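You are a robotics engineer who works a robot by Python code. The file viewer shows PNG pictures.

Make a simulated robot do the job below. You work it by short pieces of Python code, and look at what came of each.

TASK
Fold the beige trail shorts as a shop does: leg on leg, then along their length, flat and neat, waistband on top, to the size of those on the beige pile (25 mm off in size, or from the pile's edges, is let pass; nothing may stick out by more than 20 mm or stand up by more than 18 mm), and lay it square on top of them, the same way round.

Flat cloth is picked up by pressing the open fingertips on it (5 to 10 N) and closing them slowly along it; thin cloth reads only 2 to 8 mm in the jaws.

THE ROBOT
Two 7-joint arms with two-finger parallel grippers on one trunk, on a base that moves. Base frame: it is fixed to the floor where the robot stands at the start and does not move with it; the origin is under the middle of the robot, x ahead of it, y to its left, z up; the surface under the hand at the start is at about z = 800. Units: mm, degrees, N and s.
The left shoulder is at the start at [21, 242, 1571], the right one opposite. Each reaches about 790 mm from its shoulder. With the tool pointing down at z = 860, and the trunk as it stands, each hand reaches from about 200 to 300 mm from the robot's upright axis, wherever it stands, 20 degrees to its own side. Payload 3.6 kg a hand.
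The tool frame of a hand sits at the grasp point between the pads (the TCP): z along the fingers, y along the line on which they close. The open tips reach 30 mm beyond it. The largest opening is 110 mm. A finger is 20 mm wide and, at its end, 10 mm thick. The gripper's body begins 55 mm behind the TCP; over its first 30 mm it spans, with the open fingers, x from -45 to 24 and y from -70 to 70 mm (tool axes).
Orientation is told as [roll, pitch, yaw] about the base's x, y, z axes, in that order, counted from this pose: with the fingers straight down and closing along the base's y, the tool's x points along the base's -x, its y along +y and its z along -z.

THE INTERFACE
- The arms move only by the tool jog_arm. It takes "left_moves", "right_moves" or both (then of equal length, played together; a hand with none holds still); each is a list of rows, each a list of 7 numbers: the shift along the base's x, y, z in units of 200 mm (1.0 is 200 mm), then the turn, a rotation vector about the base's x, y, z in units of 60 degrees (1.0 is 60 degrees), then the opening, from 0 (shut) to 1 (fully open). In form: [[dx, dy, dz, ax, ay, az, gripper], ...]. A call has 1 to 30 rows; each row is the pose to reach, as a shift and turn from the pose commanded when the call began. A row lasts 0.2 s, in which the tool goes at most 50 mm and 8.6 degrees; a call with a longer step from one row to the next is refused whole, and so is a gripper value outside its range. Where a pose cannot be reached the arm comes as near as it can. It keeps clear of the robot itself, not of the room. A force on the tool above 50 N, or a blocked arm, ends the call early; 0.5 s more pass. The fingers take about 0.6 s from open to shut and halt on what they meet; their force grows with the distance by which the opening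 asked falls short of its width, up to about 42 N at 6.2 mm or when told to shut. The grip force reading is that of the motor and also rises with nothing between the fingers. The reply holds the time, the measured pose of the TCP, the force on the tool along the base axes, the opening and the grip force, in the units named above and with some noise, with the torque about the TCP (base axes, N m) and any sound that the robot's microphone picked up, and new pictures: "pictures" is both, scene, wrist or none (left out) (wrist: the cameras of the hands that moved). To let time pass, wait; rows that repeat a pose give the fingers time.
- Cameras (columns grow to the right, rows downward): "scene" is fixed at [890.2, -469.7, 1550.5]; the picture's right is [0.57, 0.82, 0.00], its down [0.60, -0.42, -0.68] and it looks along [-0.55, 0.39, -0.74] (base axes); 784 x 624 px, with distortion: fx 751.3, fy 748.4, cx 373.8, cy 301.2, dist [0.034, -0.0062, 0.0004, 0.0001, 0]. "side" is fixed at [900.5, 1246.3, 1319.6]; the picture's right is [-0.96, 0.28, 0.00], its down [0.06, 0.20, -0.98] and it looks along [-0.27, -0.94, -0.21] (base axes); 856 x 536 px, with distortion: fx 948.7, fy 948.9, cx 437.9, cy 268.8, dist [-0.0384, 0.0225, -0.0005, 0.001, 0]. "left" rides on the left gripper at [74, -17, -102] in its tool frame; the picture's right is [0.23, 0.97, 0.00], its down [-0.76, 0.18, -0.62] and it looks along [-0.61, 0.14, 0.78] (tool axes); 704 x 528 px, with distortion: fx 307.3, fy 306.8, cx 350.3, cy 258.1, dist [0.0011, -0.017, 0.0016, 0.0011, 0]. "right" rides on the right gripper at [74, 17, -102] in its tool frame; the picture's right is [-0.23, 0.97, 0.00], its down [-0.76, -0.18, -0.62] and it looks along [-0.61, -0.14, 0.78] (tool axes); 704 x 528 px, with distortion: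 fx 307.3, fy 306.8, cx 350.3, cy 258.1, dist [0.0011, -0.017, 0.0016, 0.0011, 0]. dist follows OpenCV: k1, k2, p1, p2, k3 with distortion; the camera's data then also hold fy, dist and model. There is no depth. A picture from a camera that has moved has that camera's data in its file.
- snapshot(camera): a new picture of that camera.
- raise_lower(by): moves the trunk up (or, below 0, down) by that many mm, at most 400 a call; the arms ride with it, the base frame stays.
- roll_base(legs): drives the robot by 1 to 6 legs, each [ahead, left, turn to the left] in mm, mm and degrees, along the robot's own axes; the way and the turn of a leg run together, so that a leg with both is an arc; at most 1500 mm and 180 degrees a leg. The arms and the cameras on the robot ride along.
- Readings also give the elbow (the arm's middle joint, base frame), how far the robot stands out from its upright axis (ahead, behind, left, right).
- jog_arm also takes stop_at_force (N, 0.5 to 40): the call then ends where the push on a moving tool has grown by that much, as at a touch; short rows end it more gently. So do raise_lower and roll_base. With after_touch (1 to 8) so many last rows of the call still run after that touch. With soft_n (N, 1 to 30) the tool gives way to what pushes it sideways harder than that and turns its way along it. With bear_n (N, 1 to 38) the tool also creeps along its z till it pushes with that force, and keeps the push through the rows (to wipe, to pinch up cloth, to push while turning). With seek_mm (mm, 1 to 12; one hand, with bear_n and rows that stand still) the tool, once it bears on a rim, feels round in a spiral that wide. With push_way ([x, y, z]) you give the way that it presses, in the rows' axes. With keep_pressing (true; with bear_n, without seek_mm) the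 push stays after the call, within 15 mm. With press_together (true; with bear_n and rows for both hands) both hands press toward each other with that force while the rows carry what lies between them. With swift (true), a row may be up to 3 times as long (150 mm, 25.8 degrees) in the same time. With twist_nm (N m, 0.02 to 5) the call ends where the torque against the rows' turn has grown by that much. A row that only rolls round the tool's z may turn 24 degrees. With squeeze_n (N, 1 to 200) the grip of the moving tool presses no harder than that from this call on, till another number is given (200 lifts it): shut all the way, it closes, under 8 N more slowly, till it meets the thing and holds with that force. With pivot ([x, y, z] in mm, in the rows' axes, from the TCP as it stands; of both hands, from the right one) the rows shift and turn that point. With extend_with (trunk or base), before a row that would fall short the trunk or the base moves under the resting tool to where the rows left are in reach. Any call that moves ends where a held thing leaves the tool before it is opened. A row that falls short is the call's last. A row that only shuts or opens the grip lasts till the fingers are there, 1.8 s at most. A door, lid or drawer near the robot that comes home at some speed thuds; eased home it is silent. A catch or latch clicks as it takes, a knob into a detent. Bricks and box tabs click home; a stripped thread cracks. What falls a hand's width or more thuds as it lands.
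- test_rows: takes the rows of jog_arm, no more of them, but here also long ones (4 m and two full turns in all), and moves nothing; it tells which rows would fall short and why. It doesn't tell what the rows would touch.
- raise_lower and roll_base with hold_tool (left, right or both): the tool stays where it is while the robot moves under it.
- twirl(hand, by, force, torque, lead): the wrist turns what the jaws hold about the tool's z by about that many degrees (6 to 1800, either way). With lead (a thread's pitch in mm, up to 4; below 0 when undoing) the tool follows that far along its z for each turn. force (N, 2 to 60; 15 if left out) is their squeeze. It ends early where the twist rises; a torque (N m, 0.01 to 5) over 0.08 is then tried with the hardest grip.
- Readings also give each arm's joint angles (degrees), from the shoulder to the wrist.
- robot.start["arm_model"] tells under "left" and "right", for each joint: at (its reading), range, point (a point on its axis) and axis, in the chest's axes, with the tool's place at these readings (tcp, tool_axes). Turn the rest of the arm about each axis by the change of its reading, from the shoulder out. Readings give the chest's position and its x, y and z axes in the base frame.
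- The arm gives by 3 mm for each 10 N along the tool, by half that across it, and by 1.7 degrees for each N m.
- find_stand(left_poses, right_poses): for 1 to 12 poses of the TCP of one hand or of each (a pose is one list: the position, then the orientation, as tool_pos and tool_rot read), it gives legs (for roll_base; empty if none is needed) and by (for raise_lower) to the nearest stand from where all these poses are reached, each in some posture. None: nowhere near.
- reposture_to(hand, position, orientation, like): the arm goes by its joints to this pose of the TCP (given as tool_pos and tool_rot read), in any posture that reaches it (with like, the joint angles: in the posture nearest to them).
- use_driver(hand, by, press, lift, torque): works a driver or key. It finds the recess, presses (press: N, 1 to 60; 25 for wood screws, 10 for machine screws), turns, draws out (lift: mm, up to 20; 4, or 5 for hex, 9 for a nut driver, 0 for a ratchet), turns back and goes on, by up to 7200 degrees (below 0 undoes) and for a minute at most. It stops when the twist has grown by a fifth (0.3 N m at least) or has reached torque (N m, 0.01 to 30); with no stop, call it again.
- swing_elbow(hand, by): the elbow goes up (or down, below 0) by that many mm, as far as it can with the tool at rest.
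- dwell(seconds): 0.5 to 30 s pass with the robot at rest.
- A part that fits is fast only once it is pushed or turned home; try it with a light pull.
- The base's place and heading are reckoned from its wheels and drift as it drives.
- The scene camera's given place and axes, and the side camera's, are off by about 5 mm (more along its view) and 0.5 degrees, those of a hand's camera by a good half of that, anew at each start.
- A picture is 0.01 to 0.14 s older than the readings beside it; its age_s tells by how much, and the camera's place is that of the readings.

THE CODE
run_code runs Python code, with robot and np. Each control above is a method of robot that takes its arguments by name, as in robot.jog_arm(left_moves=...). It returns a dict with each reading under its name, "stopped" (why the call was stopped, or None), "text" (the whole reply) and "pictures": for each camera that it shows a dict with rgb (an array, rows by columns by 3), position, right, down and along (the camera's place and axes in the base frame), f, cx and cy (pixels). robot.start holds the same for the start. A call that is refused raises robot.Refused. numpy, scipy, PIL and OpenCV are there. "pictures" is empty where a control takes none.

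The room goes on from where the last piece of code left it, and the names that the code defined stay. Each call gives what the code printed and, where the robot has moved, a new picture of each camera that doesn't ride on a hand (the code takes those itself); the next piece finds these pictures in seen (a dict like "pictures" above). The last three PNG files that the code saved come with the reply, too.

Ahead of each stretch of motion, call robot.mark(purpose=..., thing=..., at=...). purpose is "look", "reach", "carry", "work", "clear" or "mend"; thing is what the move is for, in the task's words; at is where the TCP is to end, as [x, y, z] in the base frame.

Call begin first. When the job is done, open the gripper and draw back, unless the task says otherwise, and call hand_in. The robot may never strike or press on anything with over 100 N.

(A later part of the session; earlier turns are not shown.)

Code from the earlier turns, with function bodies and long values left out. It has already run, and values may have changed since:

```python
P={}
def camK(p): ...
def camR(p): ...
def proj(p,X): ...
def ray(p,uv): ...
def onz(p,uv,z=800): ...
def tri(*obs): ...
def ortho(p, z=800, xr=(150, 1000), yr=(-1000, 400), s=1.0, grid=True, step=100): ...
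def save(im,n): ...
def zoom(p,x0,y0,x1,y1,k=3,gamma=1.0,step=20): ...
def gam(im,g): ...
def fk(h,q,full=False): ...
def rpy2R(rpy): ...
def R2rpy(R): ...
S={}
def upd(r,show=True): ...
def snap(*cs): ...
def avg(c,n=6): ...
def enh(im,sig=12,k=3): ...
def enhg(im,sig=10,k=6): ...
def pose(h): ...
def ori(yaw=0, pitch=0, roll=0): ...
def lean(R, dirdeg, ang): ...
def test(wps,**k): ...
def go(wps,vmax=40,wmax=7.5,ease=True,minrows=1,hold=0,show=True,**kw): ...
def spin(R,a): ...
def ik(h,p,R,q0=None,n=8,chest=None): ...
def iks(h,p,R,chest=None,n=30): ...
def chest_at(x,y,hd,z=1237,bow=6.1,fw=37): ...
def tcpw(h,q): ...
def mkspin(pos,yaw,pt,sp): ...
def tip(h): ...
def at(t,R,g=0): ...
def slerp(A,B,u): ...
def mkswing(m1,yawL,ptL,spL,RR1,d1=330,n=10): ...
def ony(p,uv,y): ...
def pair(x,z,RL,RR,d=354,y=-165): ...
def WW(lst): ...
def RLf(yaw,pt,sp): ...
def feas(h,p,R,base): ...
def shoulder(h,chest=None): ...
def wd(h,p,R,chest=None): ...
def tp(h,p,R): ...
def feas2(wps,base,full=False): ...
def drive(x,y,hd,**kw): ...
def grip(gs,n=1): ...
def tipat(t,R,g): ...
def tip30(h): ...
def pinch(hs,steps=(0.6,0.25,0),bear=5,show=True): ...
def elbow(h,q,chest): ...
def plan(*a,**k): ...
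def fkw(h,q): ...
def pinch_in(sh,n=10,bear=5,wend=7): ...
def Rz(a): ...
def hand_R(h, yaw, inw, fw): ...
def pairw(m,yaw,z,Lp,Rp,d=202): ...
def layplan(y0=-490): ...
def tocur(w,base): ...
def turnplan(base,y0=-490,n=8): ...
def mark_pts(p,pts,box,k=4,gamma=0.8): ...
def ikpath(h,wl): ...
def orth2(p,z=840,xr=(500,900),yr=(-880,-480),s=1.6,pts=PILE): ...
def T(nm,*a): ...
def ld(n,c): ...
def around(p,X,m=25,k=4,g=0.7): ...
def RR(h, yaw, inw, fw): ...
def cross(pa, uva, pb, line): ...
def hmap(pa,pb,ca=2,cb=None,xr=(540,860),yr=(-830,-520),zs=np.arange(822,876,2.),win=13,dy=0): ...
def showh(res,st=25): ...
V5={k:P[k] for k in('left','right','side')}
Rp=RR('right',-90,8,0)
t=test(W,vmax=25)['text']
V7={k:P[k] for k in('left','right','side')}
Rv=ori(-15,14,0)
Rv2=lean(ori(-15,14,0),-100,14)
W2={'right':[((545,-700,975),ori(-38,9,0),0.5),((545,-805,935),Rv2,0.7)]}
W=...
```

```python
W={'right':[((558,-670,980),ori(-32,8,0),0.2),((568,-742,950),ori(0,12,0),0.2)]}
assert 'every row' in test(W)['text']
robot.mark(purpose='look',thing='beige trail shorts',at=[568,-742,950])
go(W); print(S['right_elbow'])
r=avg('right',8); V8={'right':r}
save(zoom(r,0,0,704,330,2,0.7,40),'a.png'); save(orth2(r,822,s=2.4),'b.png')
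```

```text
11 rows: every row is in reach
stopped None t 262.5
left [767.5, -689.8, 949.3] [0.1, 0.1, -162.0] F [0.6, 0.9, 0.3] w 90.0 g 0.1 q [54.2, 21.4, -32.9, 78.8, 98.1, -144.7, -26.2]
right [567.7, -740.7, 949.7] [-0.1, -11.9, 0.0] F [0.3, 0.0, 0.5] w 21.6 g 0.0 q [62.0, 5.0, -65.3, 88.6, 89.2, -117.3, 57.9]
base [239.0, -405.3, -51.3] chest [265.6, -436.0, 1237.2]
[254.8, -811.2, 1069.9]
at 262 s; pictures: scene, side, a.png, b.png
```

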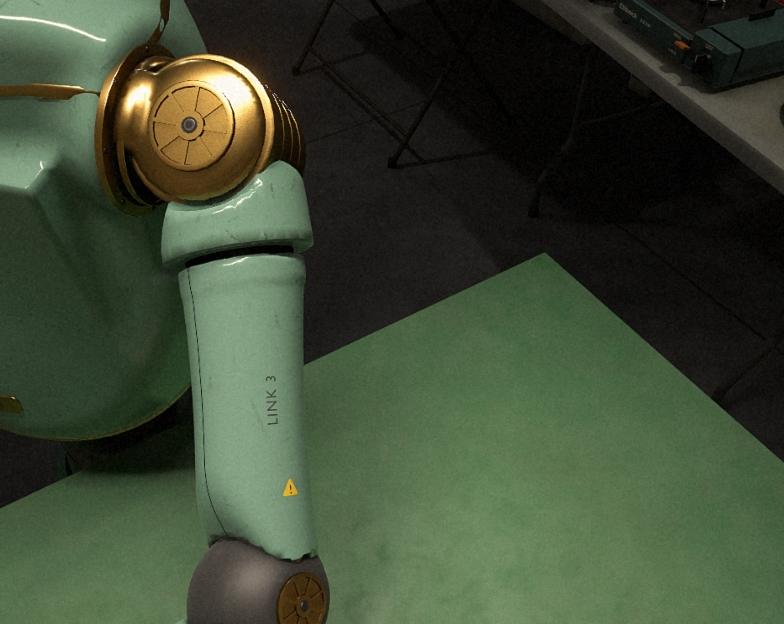

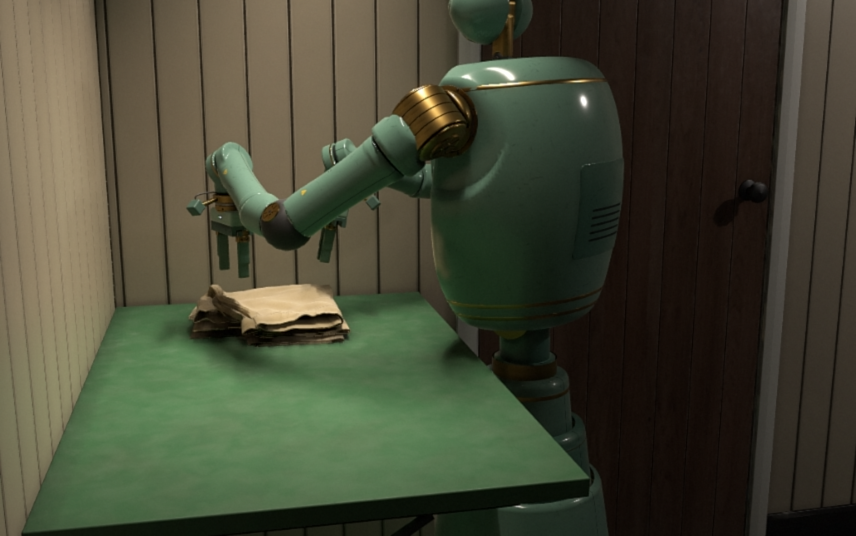

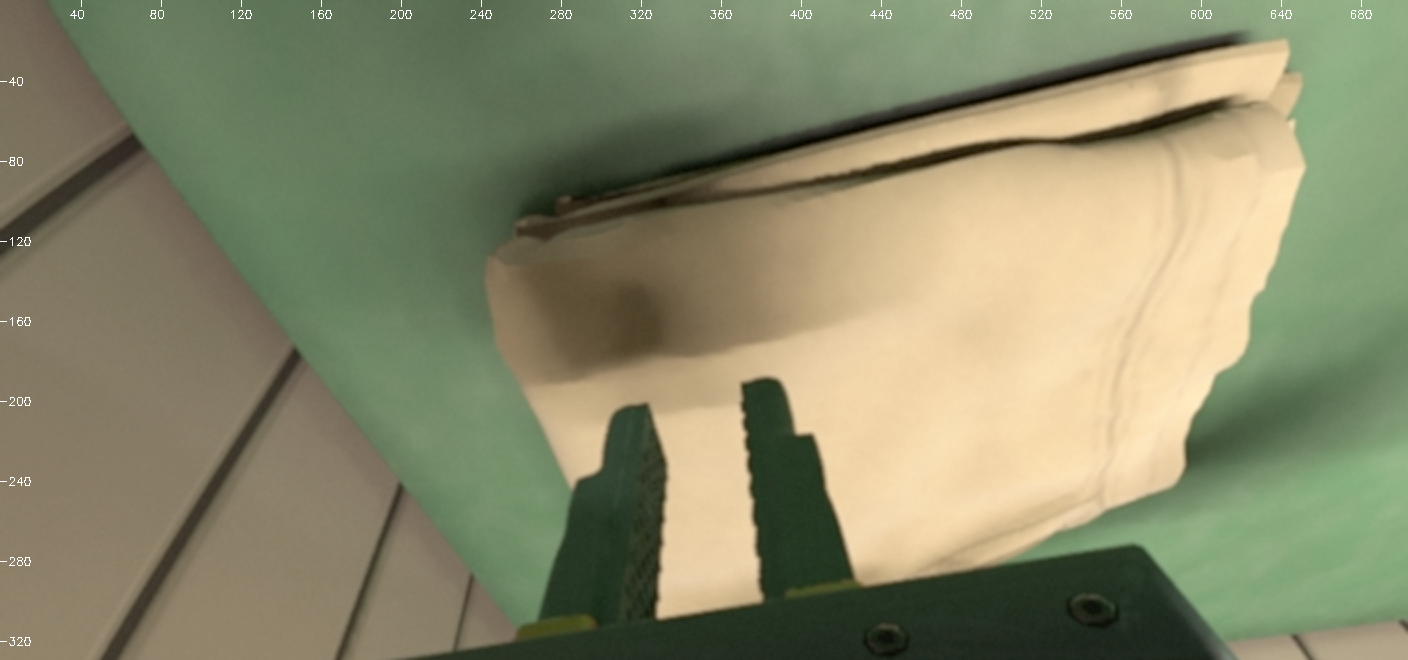

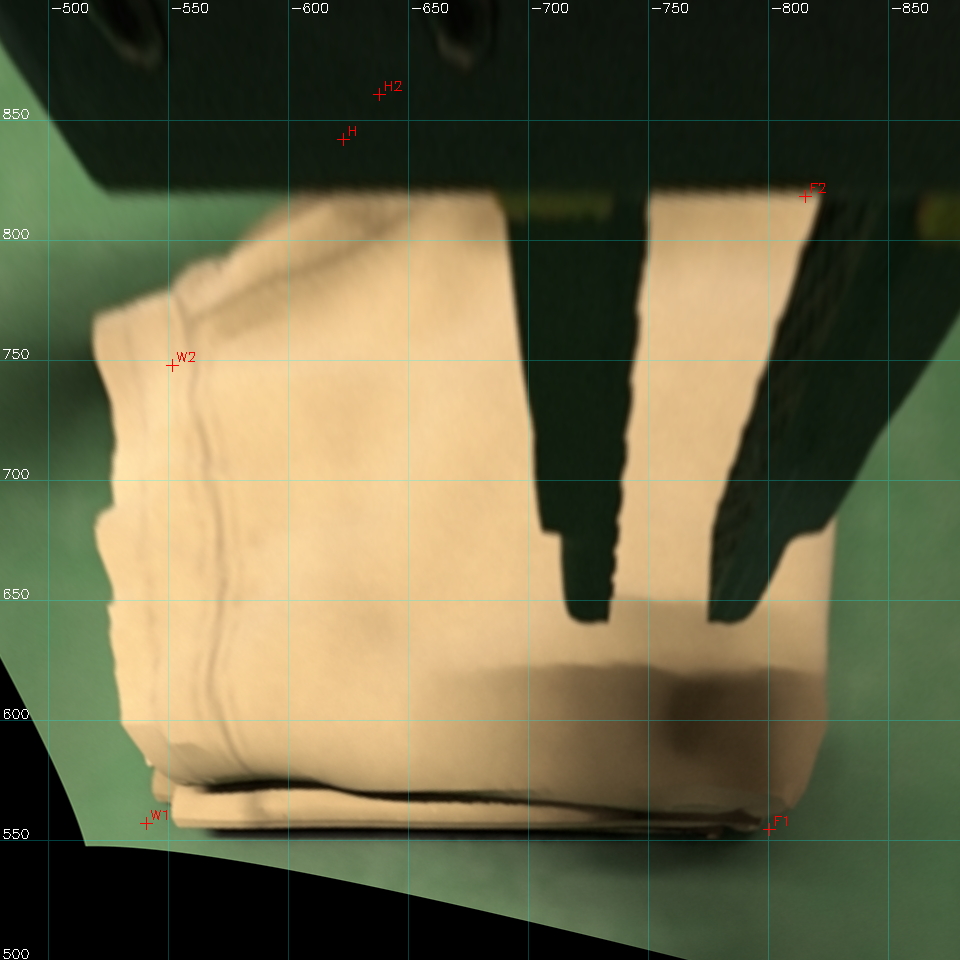

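```python
Rs=ori(-160); Rq=ori(-2,3,0)
cl=np.array([752,-680,0.]); cr=np.array([603,-655,0.])
W={'left':[tipat(cl+[5,-3,890],Rs,0.9),tipat(cl+[0,0,858],Rs,0.9),tipat(cl+[0,0,836],Rs,0.9),tipat(cl+[5,-20,840],Rs,0.9),tipat(cl+[5,-20,920],Rs,0.9)],
   'right':[tipat(cr+[-8,-30,890],Rq,0.2),tipat(cr+[0,0,858],Rq,0.2),tipat(cr+[0,0,834],Rq,0.2),tipat(cr+[-2,22,836],Rq,0.2),tipat(cr+[-2,22,920],Rq,0.2)]}
t=test(W,vmax=20)['text']; ikpath('right',W['right'])
l=V7['left']
pts={'f1':cl+Rs@[0,55,0]+[0,0,852],'f2':cl+Rs@[0,-55,0]+[0,0,852]}; print(pts)
save(mark_pts(l,pts,(80,0,570,280),2,1.2),'a.png')
```

```text
14 rows: every row is in reach
right [ 593. -685.  920.] 0.0 [  63.   -8.  -70.   73.   91. -121.   63.] [ 308. -762. 1076.] 516
right [ 601. -655.  888.] 0.0 [  60.  -12.  -73.   69.   85. -115.   61.] [ 316. -737. 1065.] 529
right [ 601. -655.  864.] 0.0 [  58.  -12.  -74.   65.   81. -110.   57.] [ 312. -732. 1056.] 537
right [ 599. -633.  866.] 0.0 [  57.  -13.  -75.   67.   81. -112.   61.] [ 313. -725. 1053.] 532
right [ 599. -633.  950.] 0.0 [  67.  -12.  -74.   76.   97. -124.   74.] [ 328. -752. 1096.] 510
{'f1': array([ 770.8, -731.7,  852. ]), 'f2': array([ 733.2, -628.3,  852. ])}
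at 262 s; pictures: scene, side, a.png
```

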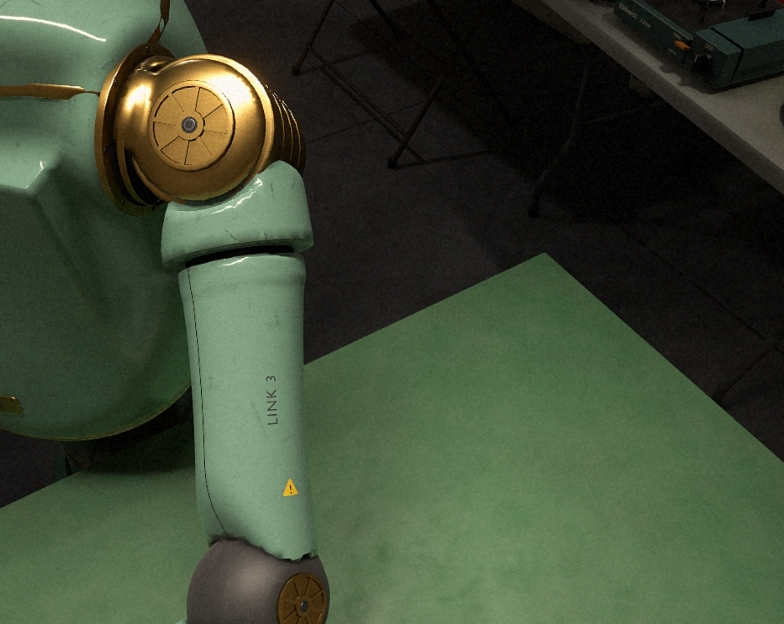

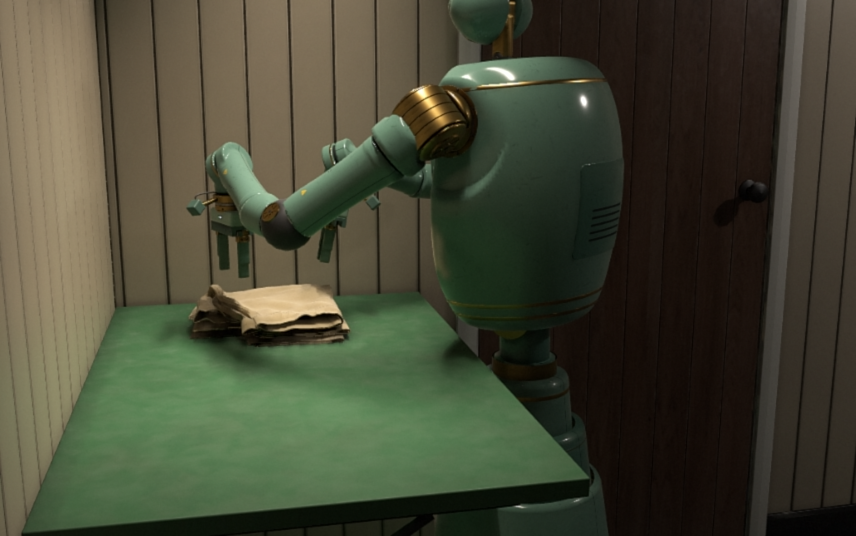

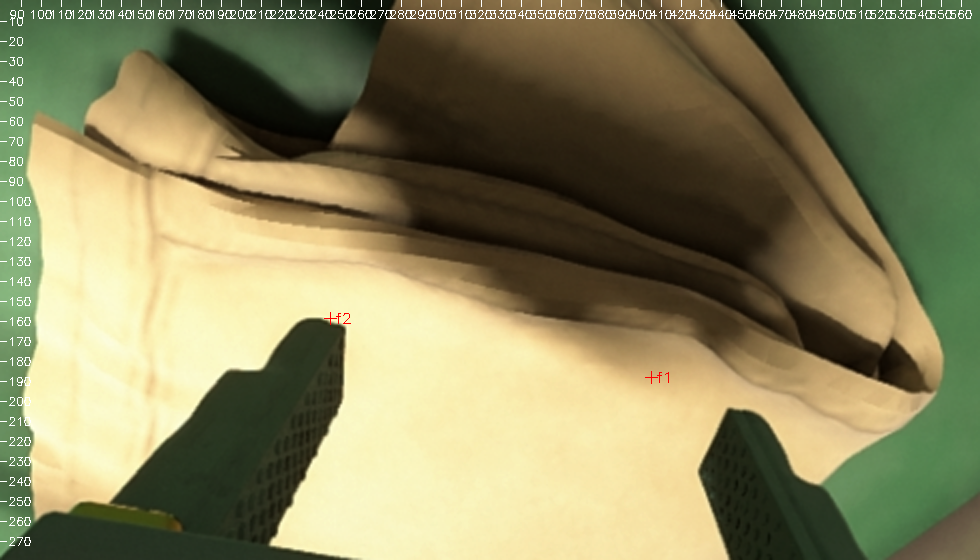

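```python
cl=np.array([759,-678,0.])
W={'left':[tipat(cl+[3,-3,890],Rs,0.9),tipat(cl+[0,0,845],Rs,0.9)],
   'right':[tipat(cr+[-8,-30,890],Rq,0.2),tipat(cr+[0,0,843],Rq,0.2)]}
assert 'every row' in test(W,vmax=20)['text']
robot.mark(purpose='reach',thing='beige trail shorts',at=W['left'][-1][0].tolist())
go(W,vmax=20)
robot.mark(purpose='work',thing='beige trail shorts',at=[762,-698,870])
us=(0,0,0.15,0.35,0.55,0.75,0.9,1)
upd(robot.jog_arm(left_moves=[[3*u/200,-20*u/200,0,0,0,0,0.9] for u in us],right_moves=[[0,23*u/200,0,0,0,0,0.2] for u in us],bear_n=3,pictures='none'))
print(tip30('left'),tip30('right'))
avg('side');avg('left',3);avg('right',3)
save(zoom(P['side'],180,250,380,360,5,0.6,10),'a.png');save(P['left']['rgb'],'b.png');save(P['right']['rgb'],'c.png')
```

```text
8 rows: every row is in reach
stopped None t 264.5
left [758.8, -678.4, 875.5] [0.1, 0.0, -159.9] F [0.7, 0.6, 0.5] w 97.8 g 0.0 q [46.1, 20.4, -32.0, 76.8, 82.3, -129.6, -37.4]
right [601.9, -654.9, 873.3] [-0.1, -3.0, -1.9] F [0.3, -0.4, 1.0] w 21.6 g 0.1 q [58.9, -11.9, -74.1, 66.8, 82.6, -112.0, 58.9]
base [239.0, -405.3, -51.3] chest [265.8, -436.2, 1237.1]
stopped None t 266.4
left [761.9, -698.2, 871.4] [0.1, 0.0, -160.0] F [0.0, 1.7, 1.3] w 97.8 g 0.1 q [49.1, 17.5, -32.9, 70.1, 78.7, -125.8, -41.3]
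right [602.2, -633.0, 870.0] [-0.1, -3.0, -2.0] F [0.0, -0.7, 1.1] w 21.6 g 0.3 q [57.9, -13.8, -75.4, 66.9, 81.7, -112.0, 61.2]
base [239.0, -405.3, -51.3] chest [265.6, -436.0, 1237.1]
[ 761.9 -698.2  841.4] [ 603.8 -633.1  840. ]
at 266 s; pictures: scene, side, a.png, b.png, c.png
```

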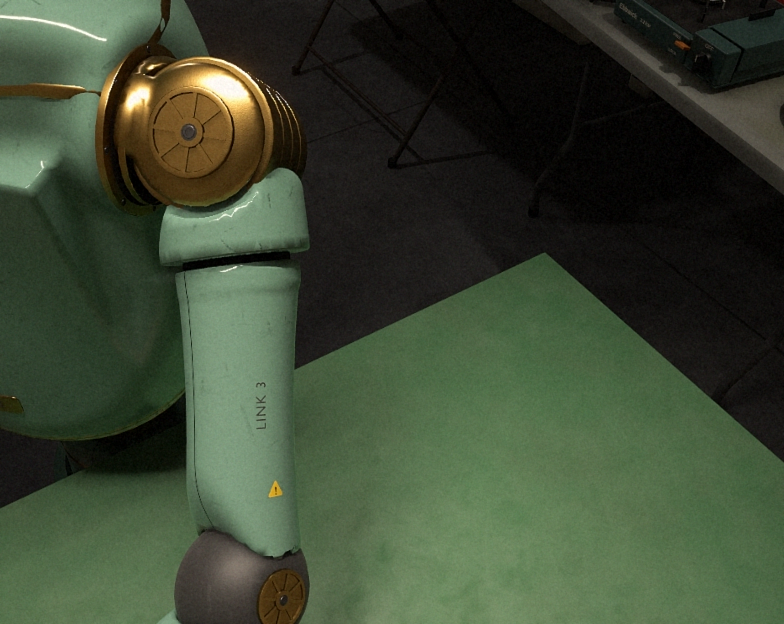

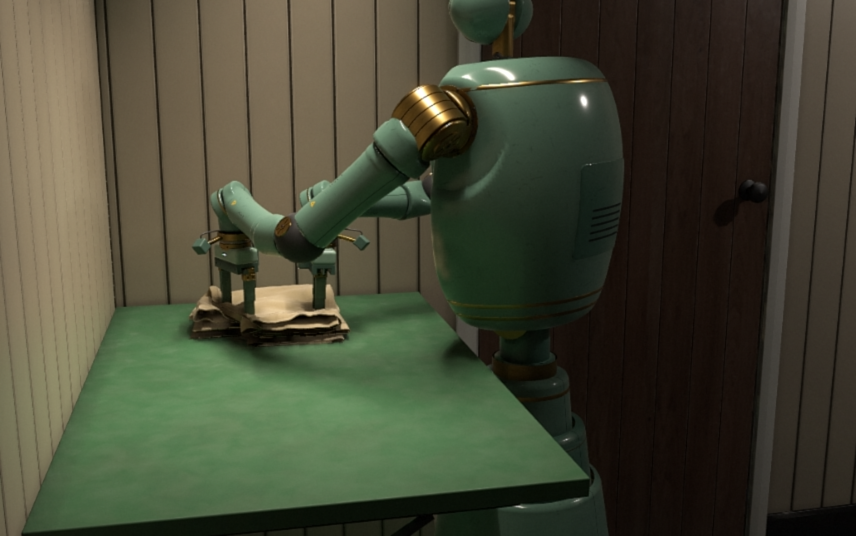

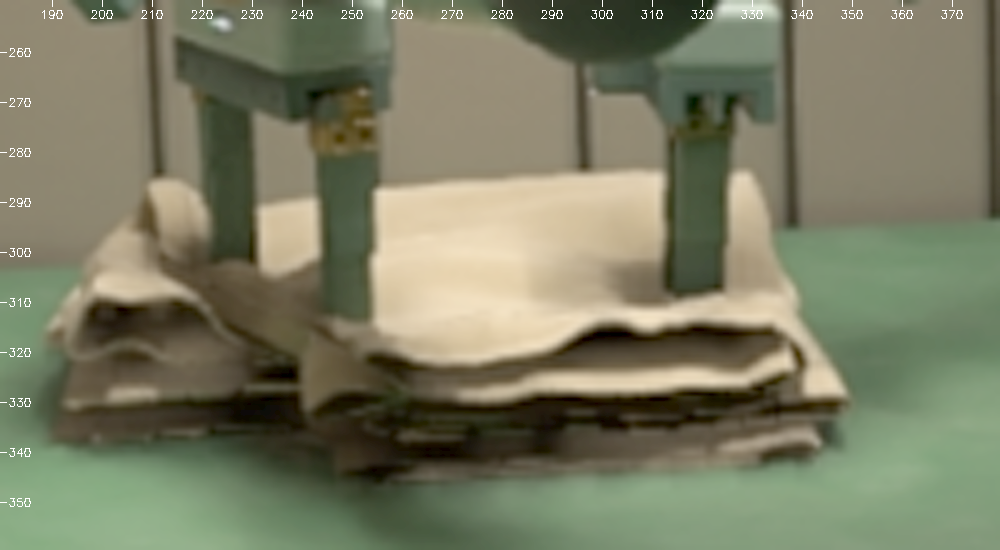

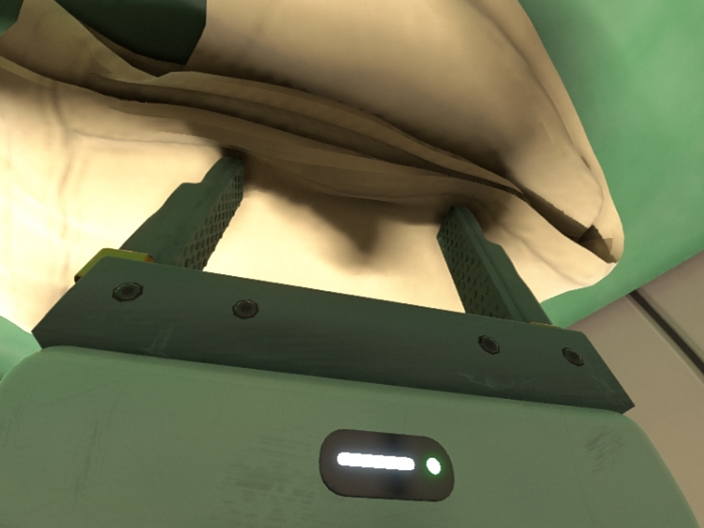

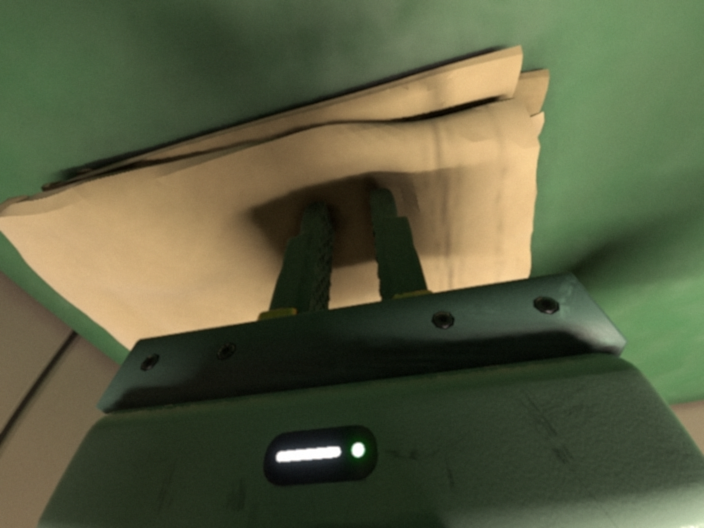

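```python
r=P['right']; l=P['left']
save(np.vstack([ortho(V8['right'],828,(530,700),(-870,-490),3,step=25),ortho(r,828,(530,700),(-870,-490),3,step=25)]),'a.png')
save(np.vstack([ortho(V7['left'],848,(700,870),(-870,-490),3,step=25),ortho(l,845,(700,870),(-870,-490),3,step=25)]),'b.png')
print(r['position'],V8['right']['position'])
```

```text
[ 523.1 -612.   967.8] [ 473.9 -722.2 1034.1]
at 266 s; pictures: a.png, b.png
```

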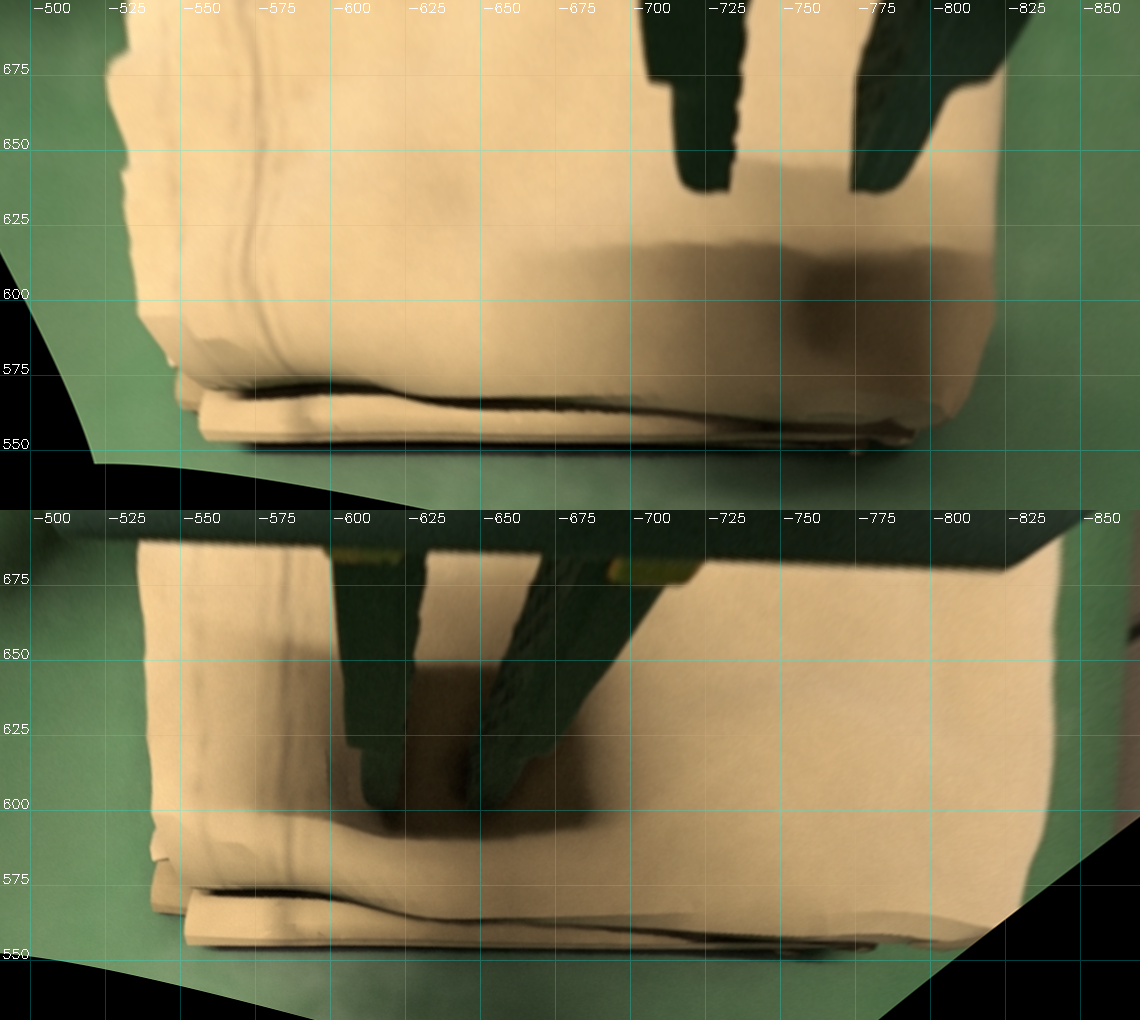

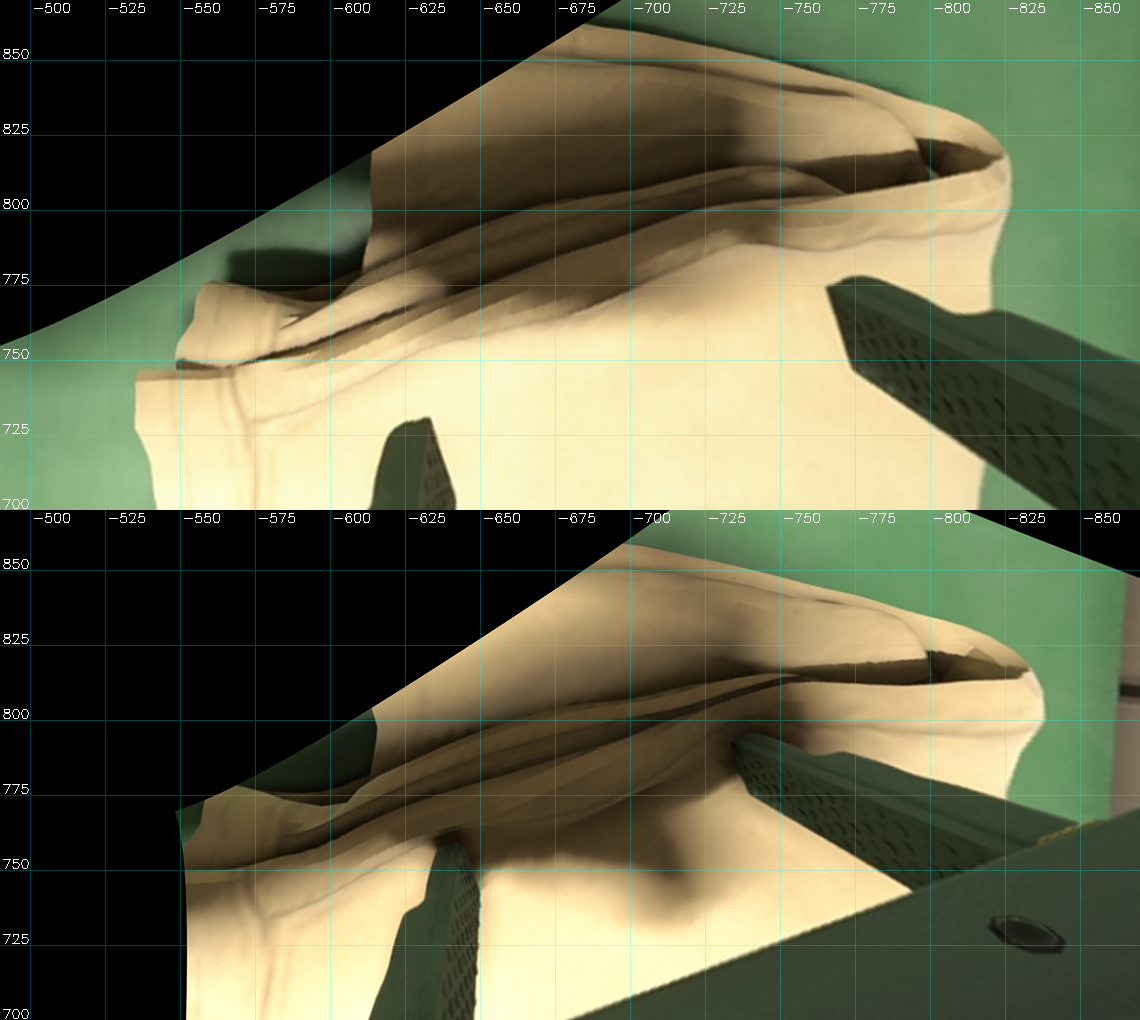

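```python
robot.mark(purpose='work',thing='beige trail shorts',at=[764,-713,869])
us=(0,0,0,0.2,0.45,0.7,0.9,1)
upd(robot.jog_arm(left_moves=[[2*u/200,-15*u/200,0,0,0,0,0.9] for u in us],right_moves=[[0,12*u/200,0,0,0,0,0.2] for u in us],bear_n=6,pictures='none'))
print(tip30('left'),tip30('right'))
r_old,l_old=r,l
avg('side');l=avg('left',3);r=avg('right',3)
save(zoom(P['side'],180,250,380,360,5,0.6,10),'c.png')
save(np.vstack([ortho(r_old,828,(530,700),(-870,-490),3,step=25),ortho(r,828,(530,700),(-870,-490),3,step=25)]),'a.png')
save(np.vstack([ortho(l_old,845,(700,870),(-870,-490),3,step=25),ortho(l,845,(700,870),(-870,-490),3,step=25)]),'b.png')
```

```text
stopped None t 268.5
left [763.9, -712.5, 866.7] [-0.1, 0.1, -159.9] F [-1.0, 4.4, 4.8] w 97.8 g 0.0 q [51.5, 15.1, -33.8, 64.3, 75.7, -122.2, -44.6]
right [602.0, -620.2, 863.3] [-0.2, -3.1, -2.0] F [1.4, -2.4, 3.2] w 21.3 g 0.1 q [56.9, -15.0, -76.4, 66.2, 80.3, -110.9, 61.6]
base [239.0, -405.3, -51.3] chest [265.2, -435.7, 1237.1]
[ 763.9 -712.4  836.7] [ 603.6 -620.4  833.3]
at 269 s; pictures: scene, side, c.png, a.png, b.png
```

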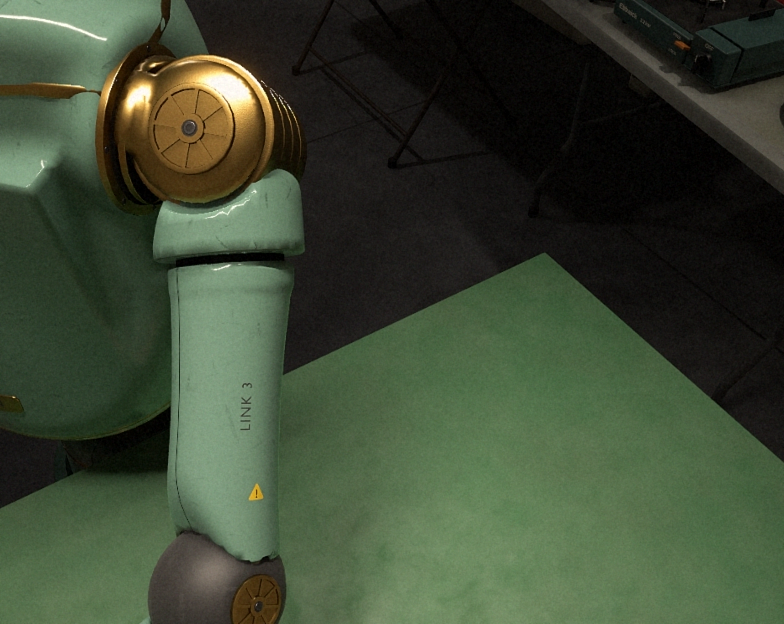

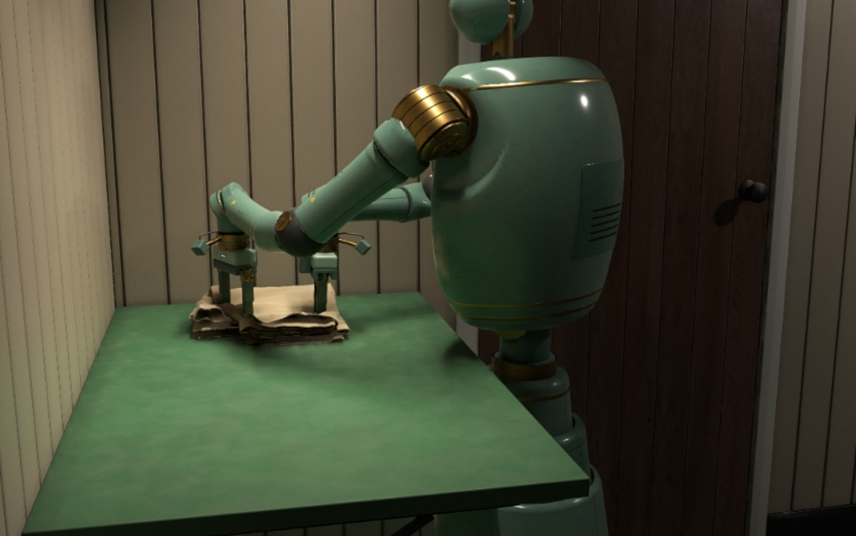

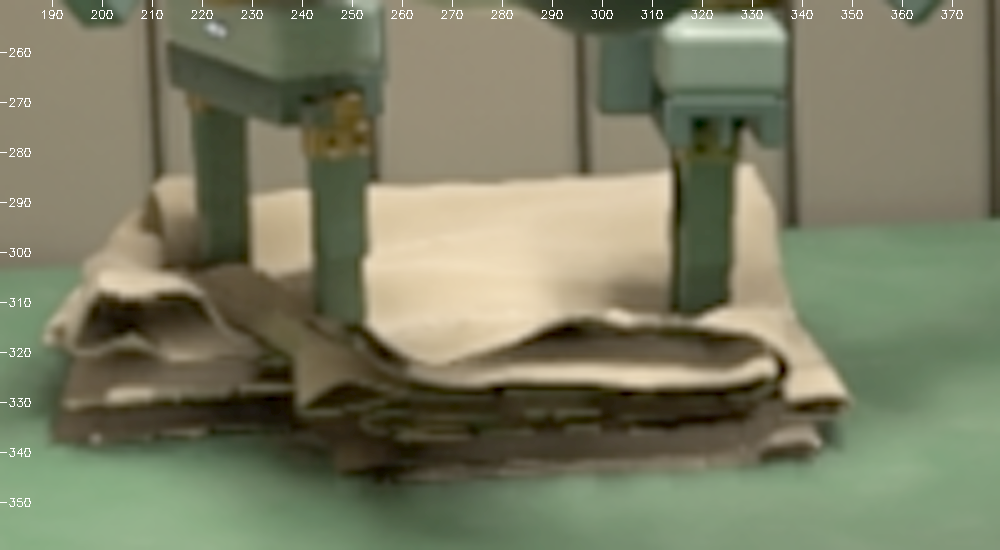

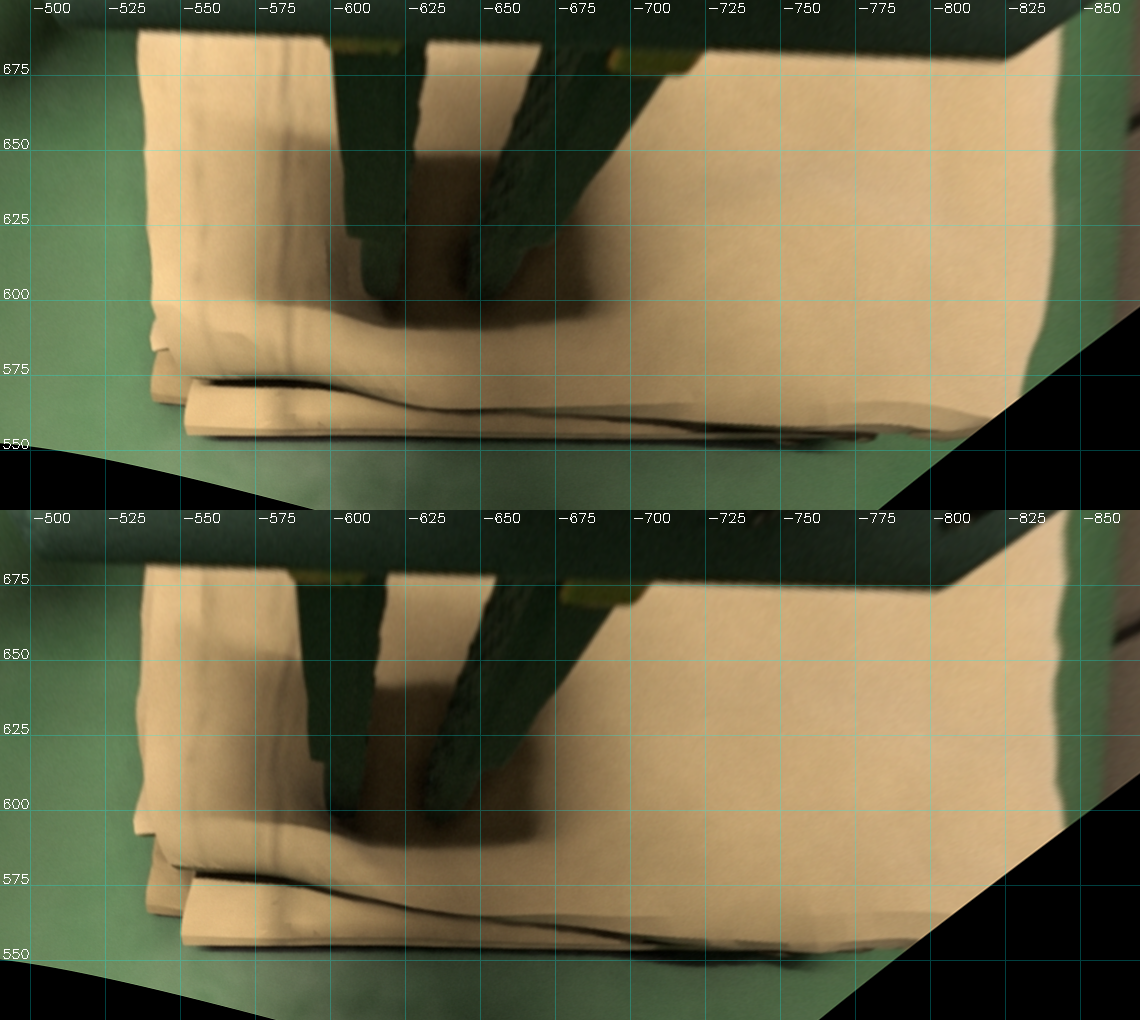

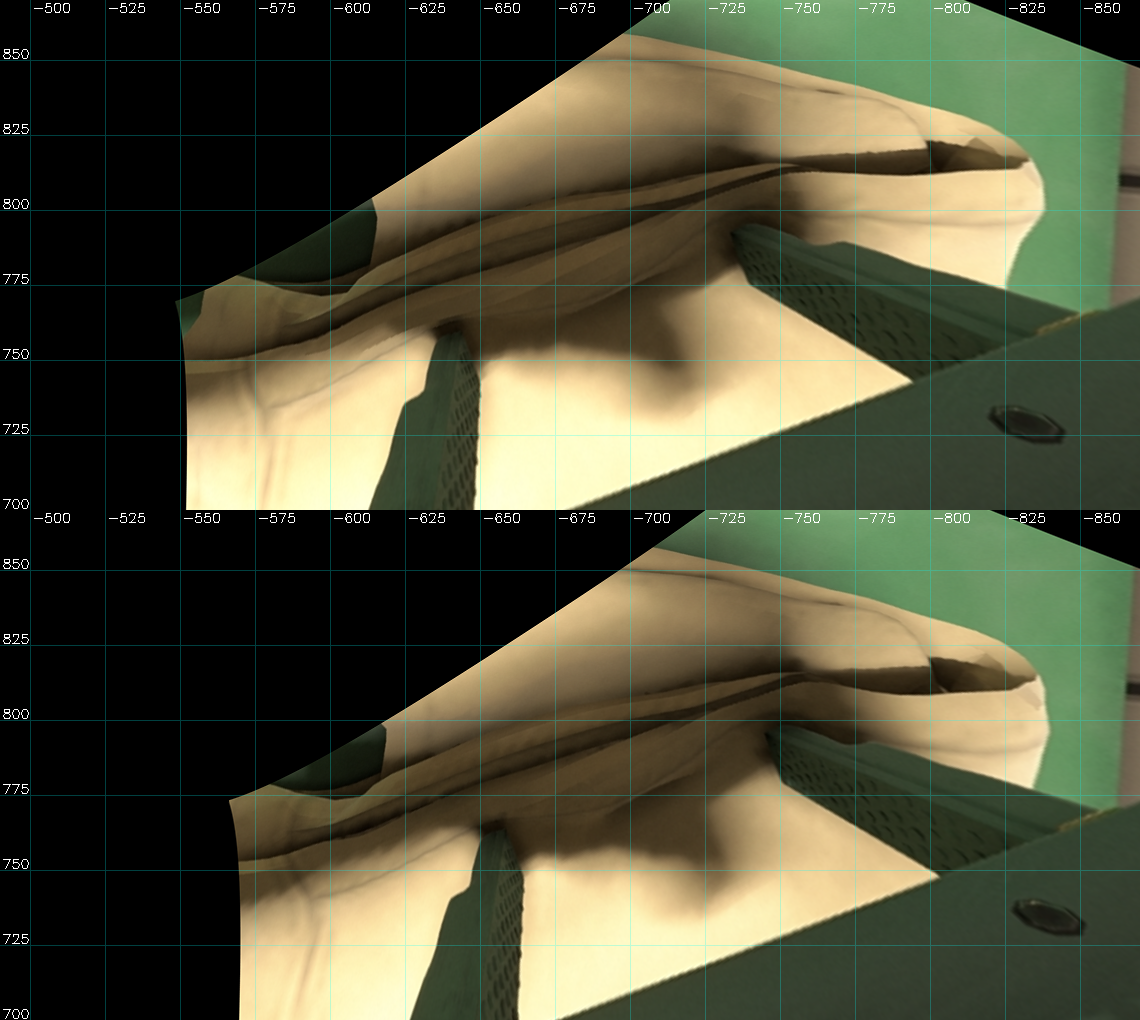

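```python
tl,tr=tip30('left'),tip30('right')
W={'left':[tipat(tl+[0,0,35],Rs,0.9),((790,-680,990),ori(-170,4,0),0.9)],
   'right':[tipat(tr+[0,0,38],Rq,0.2),((568,-742,950),ori(0,12,0),0.2)]}
assert 'every row' in test(W,vmax=25)['text']
robot.mark(purpose='clear',thing='beige trail shorts',at=[790,-680,990])
go(W,vmax=25); print(S['right_elbow'])
avg('side');l=avg('left',5);r=avg('right',5); V9={k:P[k] for k in('left','right','side')}
save(np.vstack([zoom(V7['side'],180,270,360,355,6,0.6,10),zoom(P['side'],180,270,360,355,6,0.6,10)]),'c.png')
save(np.vstack([ortho(V8['right'],828,(530,720),(-870,-490),3,step=25),ortho(r,828,(530,720),(-870,-490),3,step=25)]),'a.png')
save(orth2(l,845,s=2.6),'b.png')
```

```text
8 rows: every row is in reach
stopped None t 270.7
left [790.2, -681.1, 989.2] [0.3, -4.3, -170.0] F [0.8, 0.6, 0.4] w 98.1 g 0.1 q [62.1, 27.9, -38.3, 76.1, 111.3, -143.2, -34.1]
right [568.1, -742.7, 949.7] [0.5, -11.9, -0.2] F [0.1, 0.0, 0.7] w 21.6 g 0.1 q [62.2, 5.1, -65.1, 88.3, 89.8, -117.2, 57.6]
base [239.0, -405.3, -51.3] chest [265.9, -436.3, 1236.1]
[255.0, -812.2, 1069.8]
at 271 s; pictures: scene, side, c.png, a.png, b.png
```

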